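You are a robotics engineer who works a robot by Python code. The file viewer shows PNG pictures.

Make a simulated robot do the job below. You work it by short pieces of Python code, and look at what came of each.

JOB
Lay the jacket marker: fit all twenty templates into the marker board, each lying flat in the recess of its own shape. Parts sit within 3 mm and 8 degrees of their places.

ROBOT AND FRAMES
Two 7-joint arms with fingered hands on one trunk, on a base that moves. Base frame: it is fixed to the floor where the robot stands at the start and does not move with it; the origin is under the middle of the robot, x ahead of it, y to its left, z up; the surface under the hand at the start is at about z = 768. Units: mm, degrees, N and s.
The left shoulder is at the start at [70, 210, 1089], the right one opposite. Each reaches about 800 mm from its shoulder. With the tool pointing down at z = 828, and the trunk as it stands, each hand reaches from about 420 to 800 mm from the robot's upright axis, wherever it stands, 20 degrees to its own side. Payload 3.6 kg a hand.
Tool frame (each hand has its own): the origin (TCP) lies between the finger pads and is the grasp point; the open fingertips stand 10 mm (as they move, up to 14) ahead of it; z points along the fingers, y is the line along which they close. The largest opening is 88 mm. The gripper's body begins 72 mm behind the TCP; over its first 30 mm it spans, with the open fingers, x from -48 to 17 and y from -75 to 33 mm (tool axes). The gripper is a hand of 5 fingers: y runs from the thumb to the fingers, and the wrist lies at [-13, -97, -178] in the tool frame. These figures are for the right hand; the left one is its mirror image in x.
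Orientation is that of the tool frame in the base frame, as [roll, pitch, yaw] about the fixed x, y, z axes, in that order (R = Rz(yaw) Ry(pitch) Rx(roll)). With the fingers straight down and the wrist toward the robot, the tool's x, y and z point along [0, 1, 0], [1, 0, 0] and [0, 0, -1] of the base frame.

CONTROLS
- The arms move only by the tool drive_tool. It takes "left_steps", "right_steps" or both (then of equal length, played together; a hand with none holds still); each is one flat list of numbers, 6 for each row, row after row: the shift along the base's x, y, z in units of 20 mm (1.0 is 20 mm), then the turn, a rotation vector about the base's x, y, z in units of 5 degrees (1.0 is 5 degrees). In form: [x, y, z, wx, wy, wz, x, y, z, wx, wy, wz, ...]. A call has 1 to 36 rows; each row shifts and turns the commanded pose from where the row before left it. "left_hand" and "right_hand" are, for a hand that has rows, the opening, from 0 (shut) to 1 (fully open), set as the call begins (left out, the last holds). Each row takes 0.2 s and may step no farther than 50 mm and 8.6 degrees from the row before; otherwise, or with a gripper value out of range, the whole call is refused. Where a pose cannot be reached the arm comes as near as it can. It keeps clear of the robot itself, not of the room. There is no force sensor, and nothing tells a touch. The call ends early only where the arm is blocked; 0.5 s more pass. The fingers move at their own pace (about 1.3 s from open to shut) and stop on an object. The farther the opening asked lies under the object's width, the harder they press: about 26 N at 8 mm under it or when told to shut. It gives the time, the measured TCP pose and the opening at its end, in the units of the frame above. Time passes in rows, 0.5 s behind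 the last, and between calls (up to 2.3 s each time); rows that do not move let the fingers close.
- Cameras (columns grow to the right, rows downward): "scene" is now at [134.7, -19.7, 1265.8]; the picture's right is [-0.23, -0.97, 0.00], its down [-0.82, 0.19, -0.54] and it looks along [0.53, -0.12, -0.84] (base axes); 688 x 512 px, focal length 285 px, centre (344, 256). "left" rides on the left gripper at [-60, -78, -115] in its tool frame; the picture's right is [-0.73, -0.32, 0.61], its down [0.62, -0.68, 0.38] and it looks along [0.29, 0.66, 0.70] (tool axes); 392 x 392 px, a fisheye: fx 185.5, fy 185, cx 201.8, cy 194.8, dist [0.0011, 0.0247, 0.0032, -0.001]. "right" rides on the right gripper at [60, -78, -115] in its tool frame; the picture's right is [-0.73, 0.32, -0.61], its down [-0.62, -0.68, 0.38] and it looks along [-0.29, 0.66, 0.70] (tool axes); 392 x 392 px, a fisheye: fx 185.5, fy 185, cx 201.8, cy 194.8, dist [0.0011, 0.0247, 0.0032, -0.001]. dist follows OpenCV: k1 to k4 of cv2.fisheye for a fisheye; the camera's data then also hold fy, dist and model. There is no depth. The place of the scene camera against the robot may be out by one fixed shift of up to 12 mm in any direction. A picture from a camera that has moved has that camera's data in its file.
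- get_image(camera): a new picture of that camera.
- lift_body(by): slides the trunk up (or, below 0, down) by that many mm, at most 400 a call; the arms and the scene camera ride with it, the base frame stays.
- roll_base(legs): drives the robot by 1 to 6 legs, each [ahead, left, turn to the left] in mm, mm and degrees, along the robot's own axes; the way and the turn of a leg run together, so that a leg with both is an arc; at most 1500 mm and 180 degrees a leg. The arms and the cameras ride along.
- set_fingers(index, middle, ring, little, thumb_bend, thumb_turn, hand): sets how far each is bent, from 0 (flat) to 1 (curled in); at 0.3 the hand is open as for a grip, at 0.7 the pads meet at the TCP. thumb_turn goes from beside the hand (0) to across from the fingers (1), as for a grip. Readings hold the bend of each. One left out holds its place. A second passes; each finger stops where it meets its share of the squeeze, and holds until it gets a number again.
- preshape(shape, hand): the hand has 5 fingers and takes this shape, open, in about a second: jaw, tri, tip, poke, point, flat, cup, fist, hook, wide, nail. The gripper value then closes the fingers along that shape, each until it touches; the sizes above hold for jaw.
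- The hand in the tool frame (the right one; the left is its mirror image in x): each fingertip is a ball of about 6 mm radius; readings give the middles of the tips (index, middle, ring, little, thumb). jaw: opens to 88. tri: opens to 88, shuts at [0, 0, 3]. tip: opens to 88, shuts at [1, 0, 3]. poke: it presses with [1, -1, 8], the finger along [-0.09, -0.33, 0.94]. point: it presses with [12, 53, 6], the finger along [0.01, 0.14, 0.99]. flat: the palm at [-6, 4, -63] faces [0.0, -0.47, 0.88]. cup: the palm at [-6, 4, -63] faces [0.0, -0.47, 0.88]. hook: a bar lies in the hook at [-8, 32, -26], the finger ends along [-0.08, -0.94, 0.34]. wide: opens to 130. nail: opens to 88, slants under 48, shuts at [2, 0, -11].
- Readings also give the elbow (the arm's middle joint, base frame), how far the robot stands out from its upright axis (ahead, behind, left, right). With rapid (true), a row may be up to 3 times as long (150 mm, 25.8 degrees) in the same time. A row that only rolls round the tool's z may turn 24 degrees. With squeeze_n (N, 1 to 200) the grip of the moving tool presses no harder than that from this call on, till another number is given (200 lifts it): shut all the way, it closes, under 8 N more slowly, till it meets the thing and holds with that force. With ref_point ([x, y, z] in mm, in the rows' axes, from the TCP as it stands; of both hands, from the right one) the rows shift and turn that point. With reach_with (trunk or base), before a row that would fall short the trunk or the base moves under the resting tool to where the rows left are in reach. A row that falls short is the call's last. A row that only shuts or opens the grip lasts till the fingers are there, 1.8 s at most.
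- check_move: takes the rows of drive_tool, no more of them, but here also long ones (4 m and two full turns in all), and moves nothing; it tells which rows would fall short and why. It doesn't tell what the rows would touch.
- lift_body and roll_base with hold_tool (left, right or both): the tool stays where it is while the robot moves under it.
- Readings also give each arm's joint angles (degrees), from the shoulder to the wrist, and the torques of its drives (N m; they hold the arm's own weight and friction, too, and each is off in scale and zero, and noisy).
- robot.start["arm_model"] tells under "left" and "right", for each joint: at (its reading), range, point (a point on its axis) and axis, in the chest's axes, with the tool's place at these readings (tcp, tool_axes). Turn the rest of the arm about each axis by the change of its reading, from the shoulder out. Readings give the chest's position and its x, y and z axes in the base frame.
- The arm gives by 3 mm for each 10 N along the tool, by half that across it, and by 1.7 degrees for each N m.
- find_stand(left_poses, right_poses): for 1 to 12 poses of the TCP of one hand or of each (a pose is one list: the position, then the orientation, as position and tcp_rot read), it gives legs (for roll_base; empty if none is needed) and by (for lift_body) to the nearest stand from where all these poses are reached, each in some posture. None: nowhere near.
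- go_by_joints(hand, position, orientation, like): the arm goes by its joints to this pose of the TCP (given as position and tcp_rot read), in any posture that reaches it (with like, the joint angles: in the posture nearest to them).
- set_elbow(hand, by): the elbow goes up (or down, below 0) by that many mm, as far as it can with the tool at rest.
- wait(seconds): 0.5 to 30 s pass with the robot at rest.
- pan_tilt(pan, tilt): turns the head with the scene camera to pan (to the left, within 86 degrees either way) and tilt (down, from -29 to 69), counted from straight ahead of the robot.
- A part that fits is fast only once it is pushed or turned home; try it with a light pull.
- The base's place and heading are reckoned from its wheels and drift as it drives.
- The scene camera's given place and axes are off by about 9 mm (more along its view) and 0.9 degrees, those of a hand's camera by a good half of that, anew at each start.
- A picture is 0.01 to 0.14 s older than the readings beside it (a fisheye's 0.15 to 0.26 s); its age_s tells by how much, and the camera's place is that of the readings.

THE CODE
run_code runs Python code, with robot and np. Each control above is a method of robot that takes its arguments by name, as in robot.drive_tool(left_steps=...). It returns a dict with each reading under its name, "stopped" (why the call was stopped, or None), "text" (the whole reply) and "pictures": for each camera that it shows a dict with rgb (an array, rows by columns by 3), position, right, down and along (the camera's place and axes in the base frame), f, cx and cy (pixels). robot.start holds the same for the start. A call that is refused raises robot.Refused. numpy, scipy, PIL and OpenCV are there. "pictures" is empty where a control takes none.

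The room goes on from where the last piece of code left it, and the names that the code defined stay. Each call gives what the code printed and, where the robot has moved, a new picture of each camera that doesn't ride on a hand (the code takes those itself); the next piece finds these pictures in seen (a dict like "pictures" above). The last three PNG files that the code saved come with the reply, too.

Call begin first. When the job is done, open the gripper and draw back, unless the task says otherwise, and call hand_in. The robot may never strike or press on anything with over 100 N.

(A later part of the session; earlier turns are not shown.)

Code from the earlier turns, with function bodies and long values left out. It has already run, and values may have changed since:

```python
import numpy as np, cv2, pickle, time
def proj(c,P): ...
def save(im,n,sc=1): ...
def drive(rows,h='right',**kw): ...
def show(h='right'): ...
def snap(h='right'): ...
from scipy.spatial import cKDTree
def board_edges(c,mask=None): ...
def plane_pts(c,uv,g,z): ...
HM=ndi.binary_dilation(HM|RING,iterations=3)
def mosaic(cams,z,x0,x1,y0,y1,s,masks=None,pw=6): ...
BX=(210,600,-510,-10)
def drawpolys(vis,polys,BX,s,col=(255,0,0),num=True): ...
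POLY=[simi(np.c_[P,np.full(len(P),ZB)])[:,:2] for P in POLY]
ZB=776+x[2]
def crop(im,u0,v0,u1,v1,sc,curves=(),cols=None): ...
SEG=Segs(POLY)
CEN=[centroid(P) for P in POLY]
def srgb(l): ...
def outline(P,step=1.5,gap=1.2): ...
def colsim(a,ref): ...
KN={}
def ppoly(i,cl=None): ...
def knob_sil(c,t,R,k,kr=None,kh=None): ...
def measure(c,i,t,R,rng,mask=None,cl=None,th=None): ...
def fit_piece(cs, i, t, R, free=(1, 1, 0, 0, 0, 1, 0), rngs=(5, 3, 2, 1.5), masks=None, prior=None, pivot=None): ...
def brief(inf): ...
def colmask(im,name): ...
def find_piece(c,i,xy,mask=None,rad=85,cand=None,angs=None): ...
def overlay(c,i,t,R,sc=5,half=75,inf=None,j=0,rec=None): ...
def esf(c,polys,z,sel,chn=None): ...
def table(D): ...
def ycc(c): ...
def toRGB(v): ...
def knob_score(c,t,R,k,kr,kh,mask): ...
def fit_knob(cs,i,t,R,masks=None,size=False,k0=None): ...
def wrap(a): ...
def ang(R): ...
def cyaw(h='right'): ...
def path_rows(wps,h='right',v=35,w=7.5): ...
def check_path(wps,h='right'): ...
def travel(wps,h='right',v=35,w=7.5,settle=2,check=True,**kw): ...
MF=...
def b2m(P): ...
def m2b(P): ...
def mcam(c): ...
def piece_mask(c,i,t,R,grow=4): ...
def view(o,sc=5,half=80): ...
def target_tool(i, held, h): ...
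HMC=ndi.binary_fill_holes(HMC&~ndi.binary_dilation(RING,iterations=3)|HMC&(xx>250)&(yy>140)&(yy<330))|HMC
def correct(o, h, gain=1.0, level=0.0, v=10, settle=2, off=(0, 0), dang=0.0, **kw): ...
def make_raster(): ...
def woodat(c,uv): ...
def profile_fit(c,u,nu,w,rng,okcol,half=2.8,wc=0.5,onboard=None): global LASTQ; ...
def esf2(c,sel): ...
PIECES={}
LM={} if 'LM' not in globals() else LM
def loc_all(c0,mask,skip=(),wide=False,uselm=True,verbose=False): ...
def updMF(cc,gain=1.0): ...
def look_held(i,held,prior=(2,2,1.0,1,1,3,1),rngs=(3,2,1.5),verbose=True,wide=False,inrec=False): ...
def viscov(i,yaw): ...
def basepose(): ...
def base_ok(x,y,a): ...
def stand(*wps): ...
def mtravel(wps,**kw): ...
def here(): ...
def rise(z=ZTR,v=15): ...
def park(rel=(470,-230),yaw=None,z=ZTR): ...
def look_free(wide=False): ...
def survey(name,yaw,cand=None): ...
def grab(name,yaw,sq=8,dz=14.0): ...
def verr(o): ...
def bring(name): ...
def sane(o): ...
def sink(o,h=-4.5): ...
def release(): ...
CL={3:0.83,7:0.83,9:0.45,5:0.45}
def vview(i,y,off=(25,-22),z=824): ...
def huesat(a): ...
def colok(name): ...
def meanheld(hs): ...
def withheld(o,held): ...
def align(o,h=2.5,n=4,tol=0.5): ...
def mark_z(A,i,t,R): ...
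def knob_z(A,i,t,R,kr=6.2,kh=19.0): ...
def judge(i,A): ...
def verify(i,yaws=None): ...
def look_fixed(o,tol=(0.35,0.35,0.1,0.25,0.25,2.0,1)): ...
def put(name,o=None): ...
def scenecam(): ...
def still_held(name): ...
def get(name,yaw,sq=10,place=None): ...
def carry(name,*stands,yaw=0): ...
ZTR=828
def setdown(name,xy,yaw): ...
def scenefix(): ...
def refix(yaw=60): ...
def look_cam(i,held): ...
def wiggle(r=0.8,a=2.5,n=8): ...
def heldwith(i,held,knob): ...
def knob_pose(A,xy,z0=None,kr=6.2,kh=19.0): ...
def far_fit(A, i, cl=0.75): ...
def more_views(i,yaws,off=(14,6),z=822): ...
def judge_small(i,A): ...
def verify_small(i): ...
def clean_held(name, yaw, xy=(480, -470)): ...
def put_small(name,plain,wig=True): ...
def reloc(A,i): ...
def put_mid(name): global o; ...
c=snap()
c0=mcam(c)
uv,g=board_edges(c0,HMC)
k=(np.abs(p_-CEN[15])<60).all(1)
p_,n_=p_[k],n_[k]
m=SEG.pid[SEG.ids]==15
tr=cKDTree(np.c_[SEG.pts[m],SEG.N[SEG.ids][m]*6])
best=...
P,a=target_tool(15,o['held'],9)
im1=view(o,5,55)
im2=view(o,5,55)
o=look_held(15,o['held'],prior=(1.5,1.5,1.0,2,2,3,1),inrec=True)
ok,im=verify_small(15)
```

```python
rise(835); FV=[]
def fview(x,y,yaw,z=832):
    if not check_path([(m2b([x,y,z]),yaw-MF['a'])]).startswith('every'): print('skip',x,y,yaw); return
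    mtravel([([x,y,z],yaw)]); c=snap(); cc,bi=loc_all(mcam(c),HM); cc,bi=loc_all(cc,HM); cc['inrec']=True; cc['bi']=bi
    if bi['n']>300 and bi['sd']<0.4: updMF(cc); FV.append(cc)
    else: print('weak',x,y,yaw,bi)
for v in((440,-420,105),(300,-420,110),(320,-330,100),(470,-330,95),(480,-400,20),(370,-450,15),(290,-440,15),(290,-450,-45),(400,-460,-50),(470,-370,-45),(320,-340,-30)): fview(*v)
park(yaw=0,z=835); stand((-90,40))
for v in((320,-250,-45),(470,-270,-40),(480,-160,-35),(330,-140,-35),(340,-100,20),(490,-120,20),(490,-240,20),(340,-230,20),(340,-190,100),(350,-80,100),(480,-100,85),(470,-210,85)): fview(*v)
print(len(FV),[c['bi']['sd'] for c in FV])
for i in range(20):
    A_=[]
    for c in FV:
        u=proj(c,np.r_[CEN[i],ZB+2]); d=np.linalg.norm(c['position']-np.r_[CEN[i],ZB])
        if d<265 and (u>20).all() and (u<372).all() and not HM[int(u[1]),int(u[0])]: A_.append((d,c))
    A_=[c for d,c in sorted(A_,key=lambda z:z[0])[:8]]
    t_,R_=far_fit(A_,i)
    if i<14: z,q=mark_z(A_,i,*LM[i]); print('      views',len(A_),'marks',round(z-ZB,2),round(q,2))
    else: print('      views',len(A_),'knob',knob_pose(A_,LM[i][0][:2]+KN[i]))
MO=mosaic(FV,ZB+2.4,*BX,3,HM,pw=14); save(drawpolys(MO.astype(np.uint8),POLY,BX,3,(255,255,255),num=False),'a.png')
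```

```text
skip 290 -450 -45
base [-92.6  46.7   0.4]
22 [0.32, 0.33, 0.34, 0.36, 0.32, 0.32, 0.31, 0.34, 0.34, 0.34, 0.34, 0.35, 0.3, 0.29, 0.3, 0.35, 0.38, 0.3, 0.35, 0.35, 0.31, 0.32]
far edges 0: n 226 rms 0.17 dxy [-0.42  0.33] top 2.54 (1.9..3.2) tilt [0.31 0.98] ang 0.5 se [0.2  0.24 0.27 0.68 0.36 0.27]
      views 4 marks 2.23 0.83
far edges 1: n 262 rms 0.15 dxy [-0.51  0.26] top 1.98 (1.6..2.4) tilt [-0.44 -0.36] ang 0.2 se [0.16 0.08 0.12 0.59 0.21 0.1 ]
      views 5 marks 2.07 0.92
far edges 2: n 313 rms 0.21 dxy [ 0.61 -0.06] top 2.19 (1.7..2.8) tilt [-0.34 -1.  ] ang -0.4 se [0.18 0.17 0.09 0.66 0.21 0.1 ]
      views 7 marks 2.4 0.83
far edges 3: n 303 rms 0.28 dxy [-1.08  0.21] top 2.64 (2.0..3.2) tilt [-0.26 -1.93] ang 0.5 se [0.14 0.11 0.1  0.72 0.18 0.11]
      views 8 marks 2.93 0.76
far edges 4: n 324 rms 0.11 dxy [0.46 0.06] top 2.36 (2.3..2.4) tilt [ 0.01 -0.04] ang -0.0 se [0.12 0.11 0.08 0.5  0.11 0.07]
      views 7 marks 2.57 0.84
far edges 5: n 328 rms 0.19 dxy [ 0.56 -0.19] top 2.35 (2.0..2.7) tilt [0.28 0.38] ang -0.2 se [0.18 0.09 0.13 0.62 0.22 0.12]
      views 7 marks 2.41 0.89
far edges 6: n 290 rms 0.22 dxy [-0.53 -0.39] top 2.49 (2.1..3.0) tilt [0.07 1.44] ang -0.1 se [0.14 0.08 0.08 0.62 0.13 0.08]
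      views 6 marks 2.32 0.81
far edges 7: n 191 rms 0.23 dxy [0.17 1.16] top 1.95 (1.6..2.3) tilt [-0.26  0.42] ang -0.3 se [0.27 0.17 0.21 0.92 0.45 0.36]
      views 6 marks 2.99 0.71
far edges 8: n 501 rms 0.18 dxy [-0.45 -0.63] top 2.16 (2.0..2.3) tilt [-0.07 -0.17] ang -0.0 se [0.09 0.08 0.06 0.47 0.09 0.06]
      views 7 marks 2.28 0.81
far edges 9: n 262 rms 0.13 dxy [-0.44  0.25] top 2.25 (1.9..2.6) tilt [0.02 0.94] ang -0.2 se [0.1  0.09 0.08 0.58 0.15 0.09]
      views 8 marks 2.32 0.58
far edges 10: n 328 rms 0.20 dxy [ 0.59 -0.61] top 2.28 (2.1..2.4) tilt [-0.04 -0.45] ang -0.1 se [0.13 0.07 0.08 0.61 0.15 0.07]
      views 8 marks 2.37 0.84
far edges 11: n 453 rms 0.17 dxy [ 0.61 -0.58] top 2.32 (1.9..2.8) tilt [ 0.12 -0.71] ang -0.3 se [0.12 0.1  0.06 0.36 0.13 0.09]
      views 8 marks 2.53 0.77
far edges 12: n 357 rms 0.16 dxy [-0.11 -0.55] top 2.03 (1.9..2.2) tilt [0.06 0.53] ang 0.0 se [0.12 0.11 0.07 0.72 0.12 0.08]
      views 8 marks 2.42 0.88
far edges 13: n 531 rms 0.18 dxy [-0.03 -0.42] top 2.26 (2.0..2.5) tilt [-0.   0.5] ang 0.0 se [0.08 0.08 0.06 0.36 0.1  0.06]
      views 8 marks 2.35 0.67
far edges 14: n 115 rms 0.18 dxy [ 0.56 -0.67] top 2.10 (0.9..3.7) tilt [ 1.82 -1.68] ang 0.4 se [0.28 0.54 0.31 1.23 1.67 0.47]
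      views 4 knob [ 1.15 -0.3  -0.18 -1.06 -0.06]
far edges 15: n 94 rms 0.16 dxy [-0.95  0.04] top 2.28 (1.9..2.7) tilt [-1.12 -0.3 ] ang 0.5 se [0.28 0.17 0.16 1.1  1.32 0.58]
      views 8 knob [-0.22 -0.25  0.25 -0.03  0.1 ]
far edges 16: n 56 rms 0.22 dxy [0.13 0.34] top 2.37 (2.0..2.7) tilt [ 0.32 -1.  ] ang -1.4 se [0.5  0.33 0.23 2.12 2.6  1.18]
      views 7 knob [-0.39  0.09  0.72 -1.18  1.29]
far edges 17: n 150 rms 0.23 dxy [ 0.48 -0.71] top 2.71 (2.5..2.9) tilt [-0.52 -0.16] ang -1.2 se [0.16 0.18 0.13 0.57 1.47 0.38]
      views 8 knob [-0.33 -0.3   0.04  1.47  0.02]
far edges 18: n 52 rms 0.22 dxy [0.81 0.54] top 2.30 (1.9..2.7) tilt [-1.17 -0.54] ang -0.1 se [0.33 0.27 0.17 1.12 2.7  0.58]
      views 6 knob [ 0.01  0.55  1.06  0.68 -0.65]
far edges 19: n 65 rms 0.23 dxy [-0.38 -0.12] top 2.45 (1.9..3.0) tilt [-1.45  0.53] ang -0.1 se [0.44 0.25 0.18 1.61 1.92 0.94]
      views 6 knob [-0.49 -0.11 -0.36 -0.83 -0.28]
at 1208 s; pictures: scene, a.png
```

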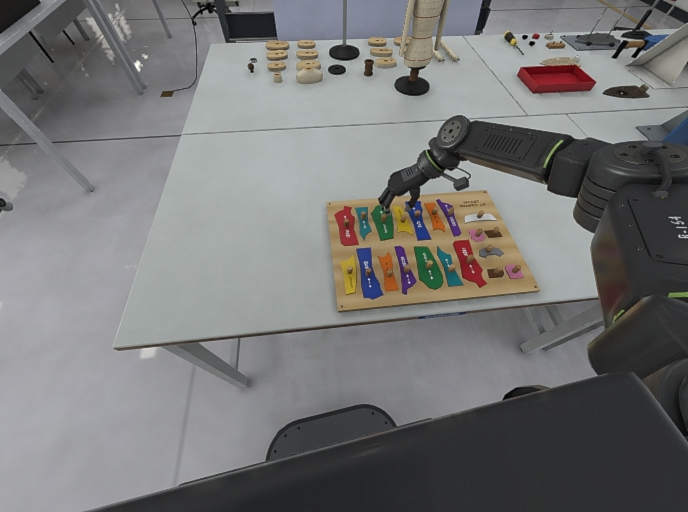

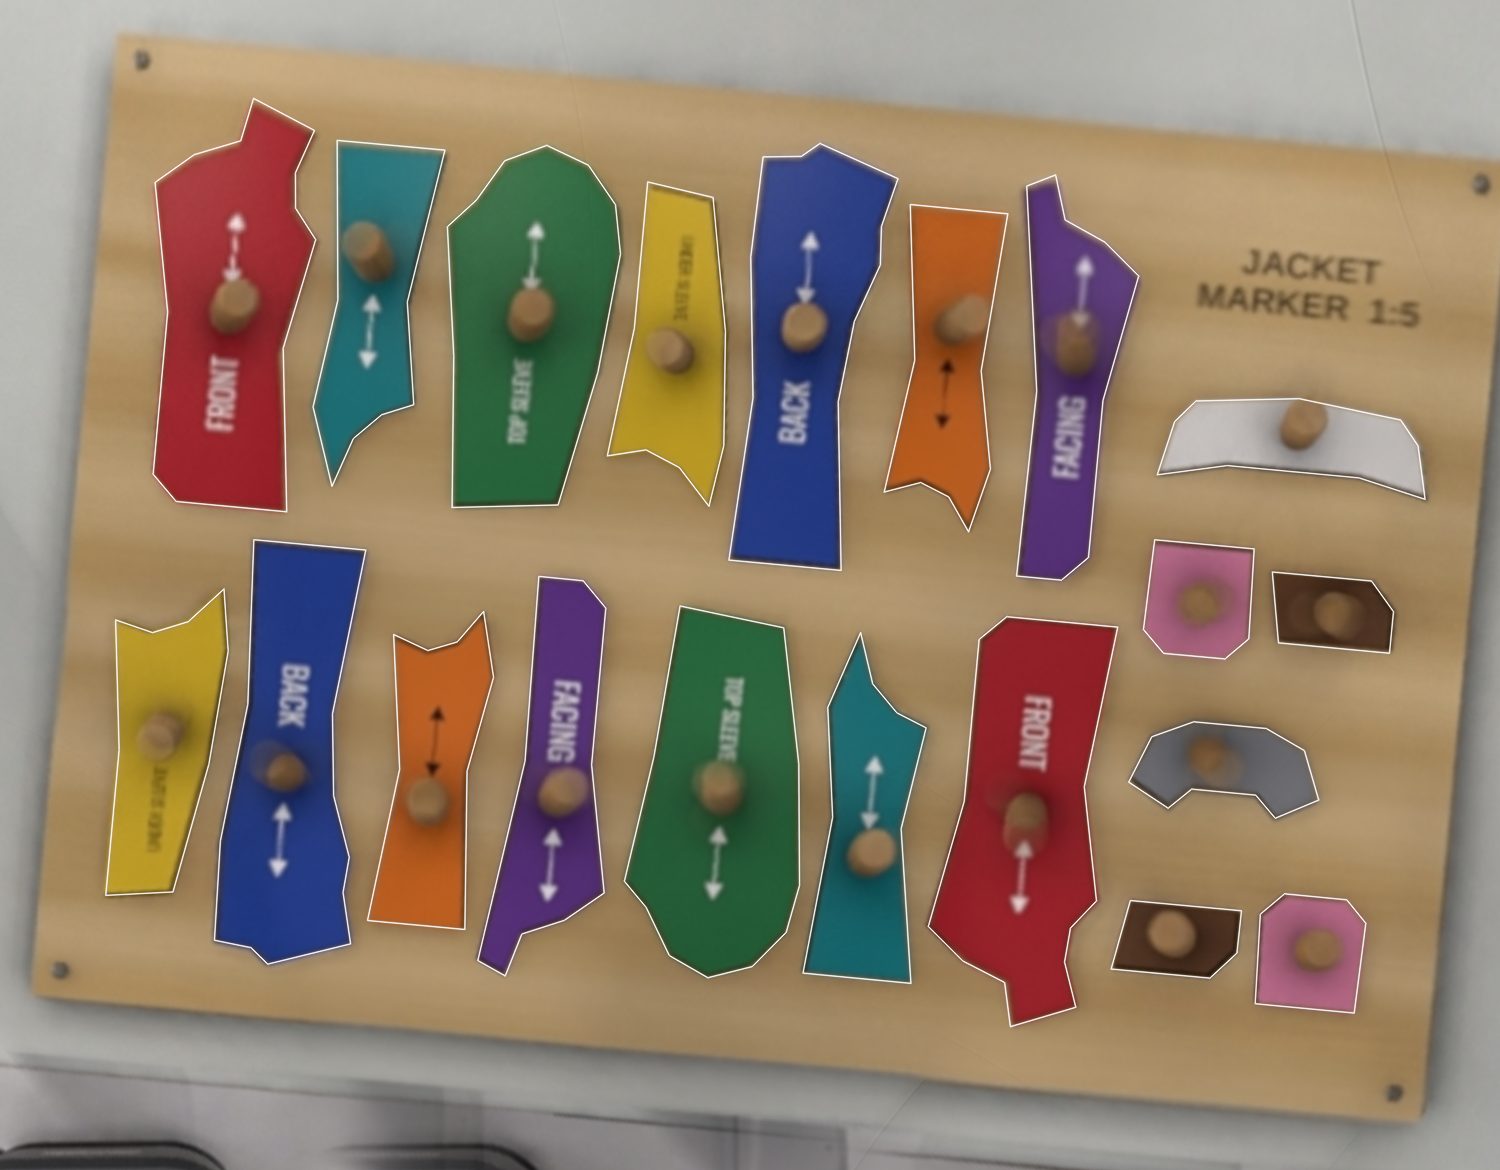

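```python
park(rel=(470,-300),yaw=10,z=980); drive([[0]*6],right_hand=1.0); stand((-260,40))
c=snap('scene'); show(); show('left')
u=proj(mcam(c),[400,-260,ZB]).astype(int); save(crop(c['rgb'],u[0]-130,u[1]-80,u[0]+130,u[1]+80,5),'a.png')
```

```text
base [-264.1   40.5    0.2]
right [ 208.1 -258.5  981.2] [179.8, -0.2, 100.3] w 82.6 q [112.9, 80.5, -116.6, 125.0, 66.5, -54.9, 42.8] chest [-264.8, 35.5, 1168.0] base [-267.7, 36.4, 0.7] t 1220.3
left [ 168.1  409.5 1062.2] [-179.8, 0.0, 90.8] w 87.9 q [149.5, 91.9, -133.8, 125.0, 76.8, -73.2, 35.3] chest [-264.8, 35.5, 1168.0] base [-267.7, 36.4, 0.7] t 1220.3
at 1220 s; pictures: scene, a.png
```

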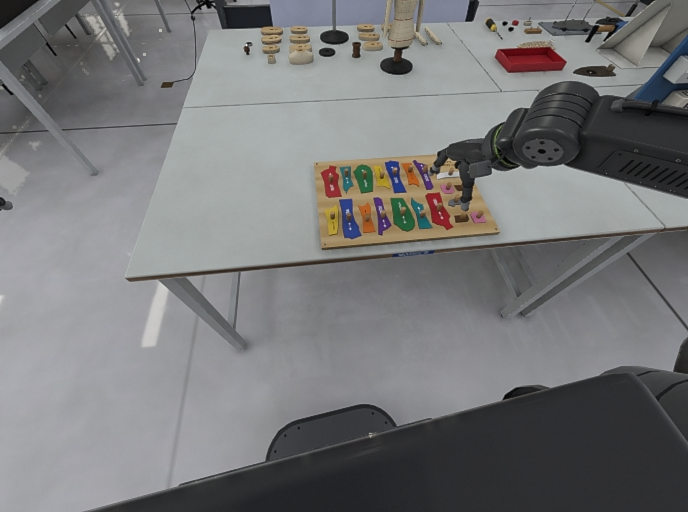

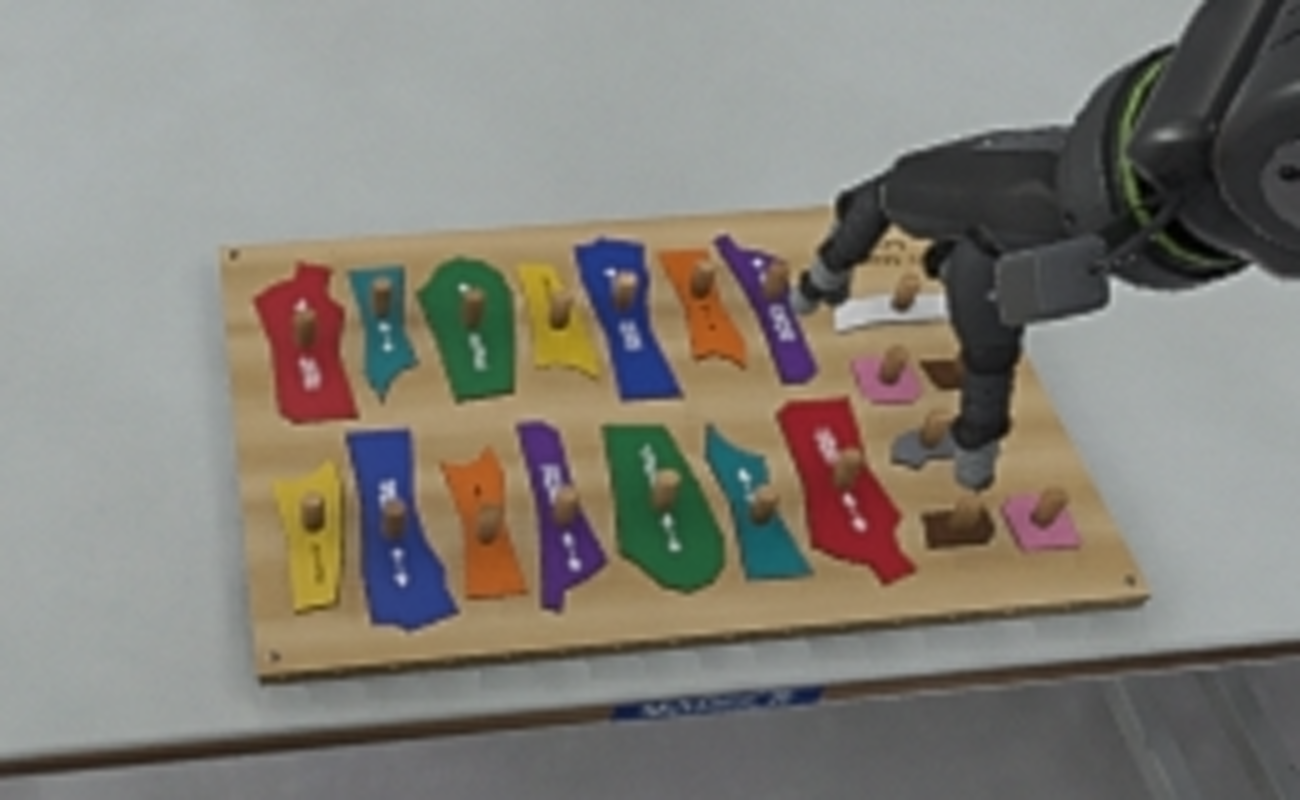

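Request:
hand_in()

```text
Handed in.
```

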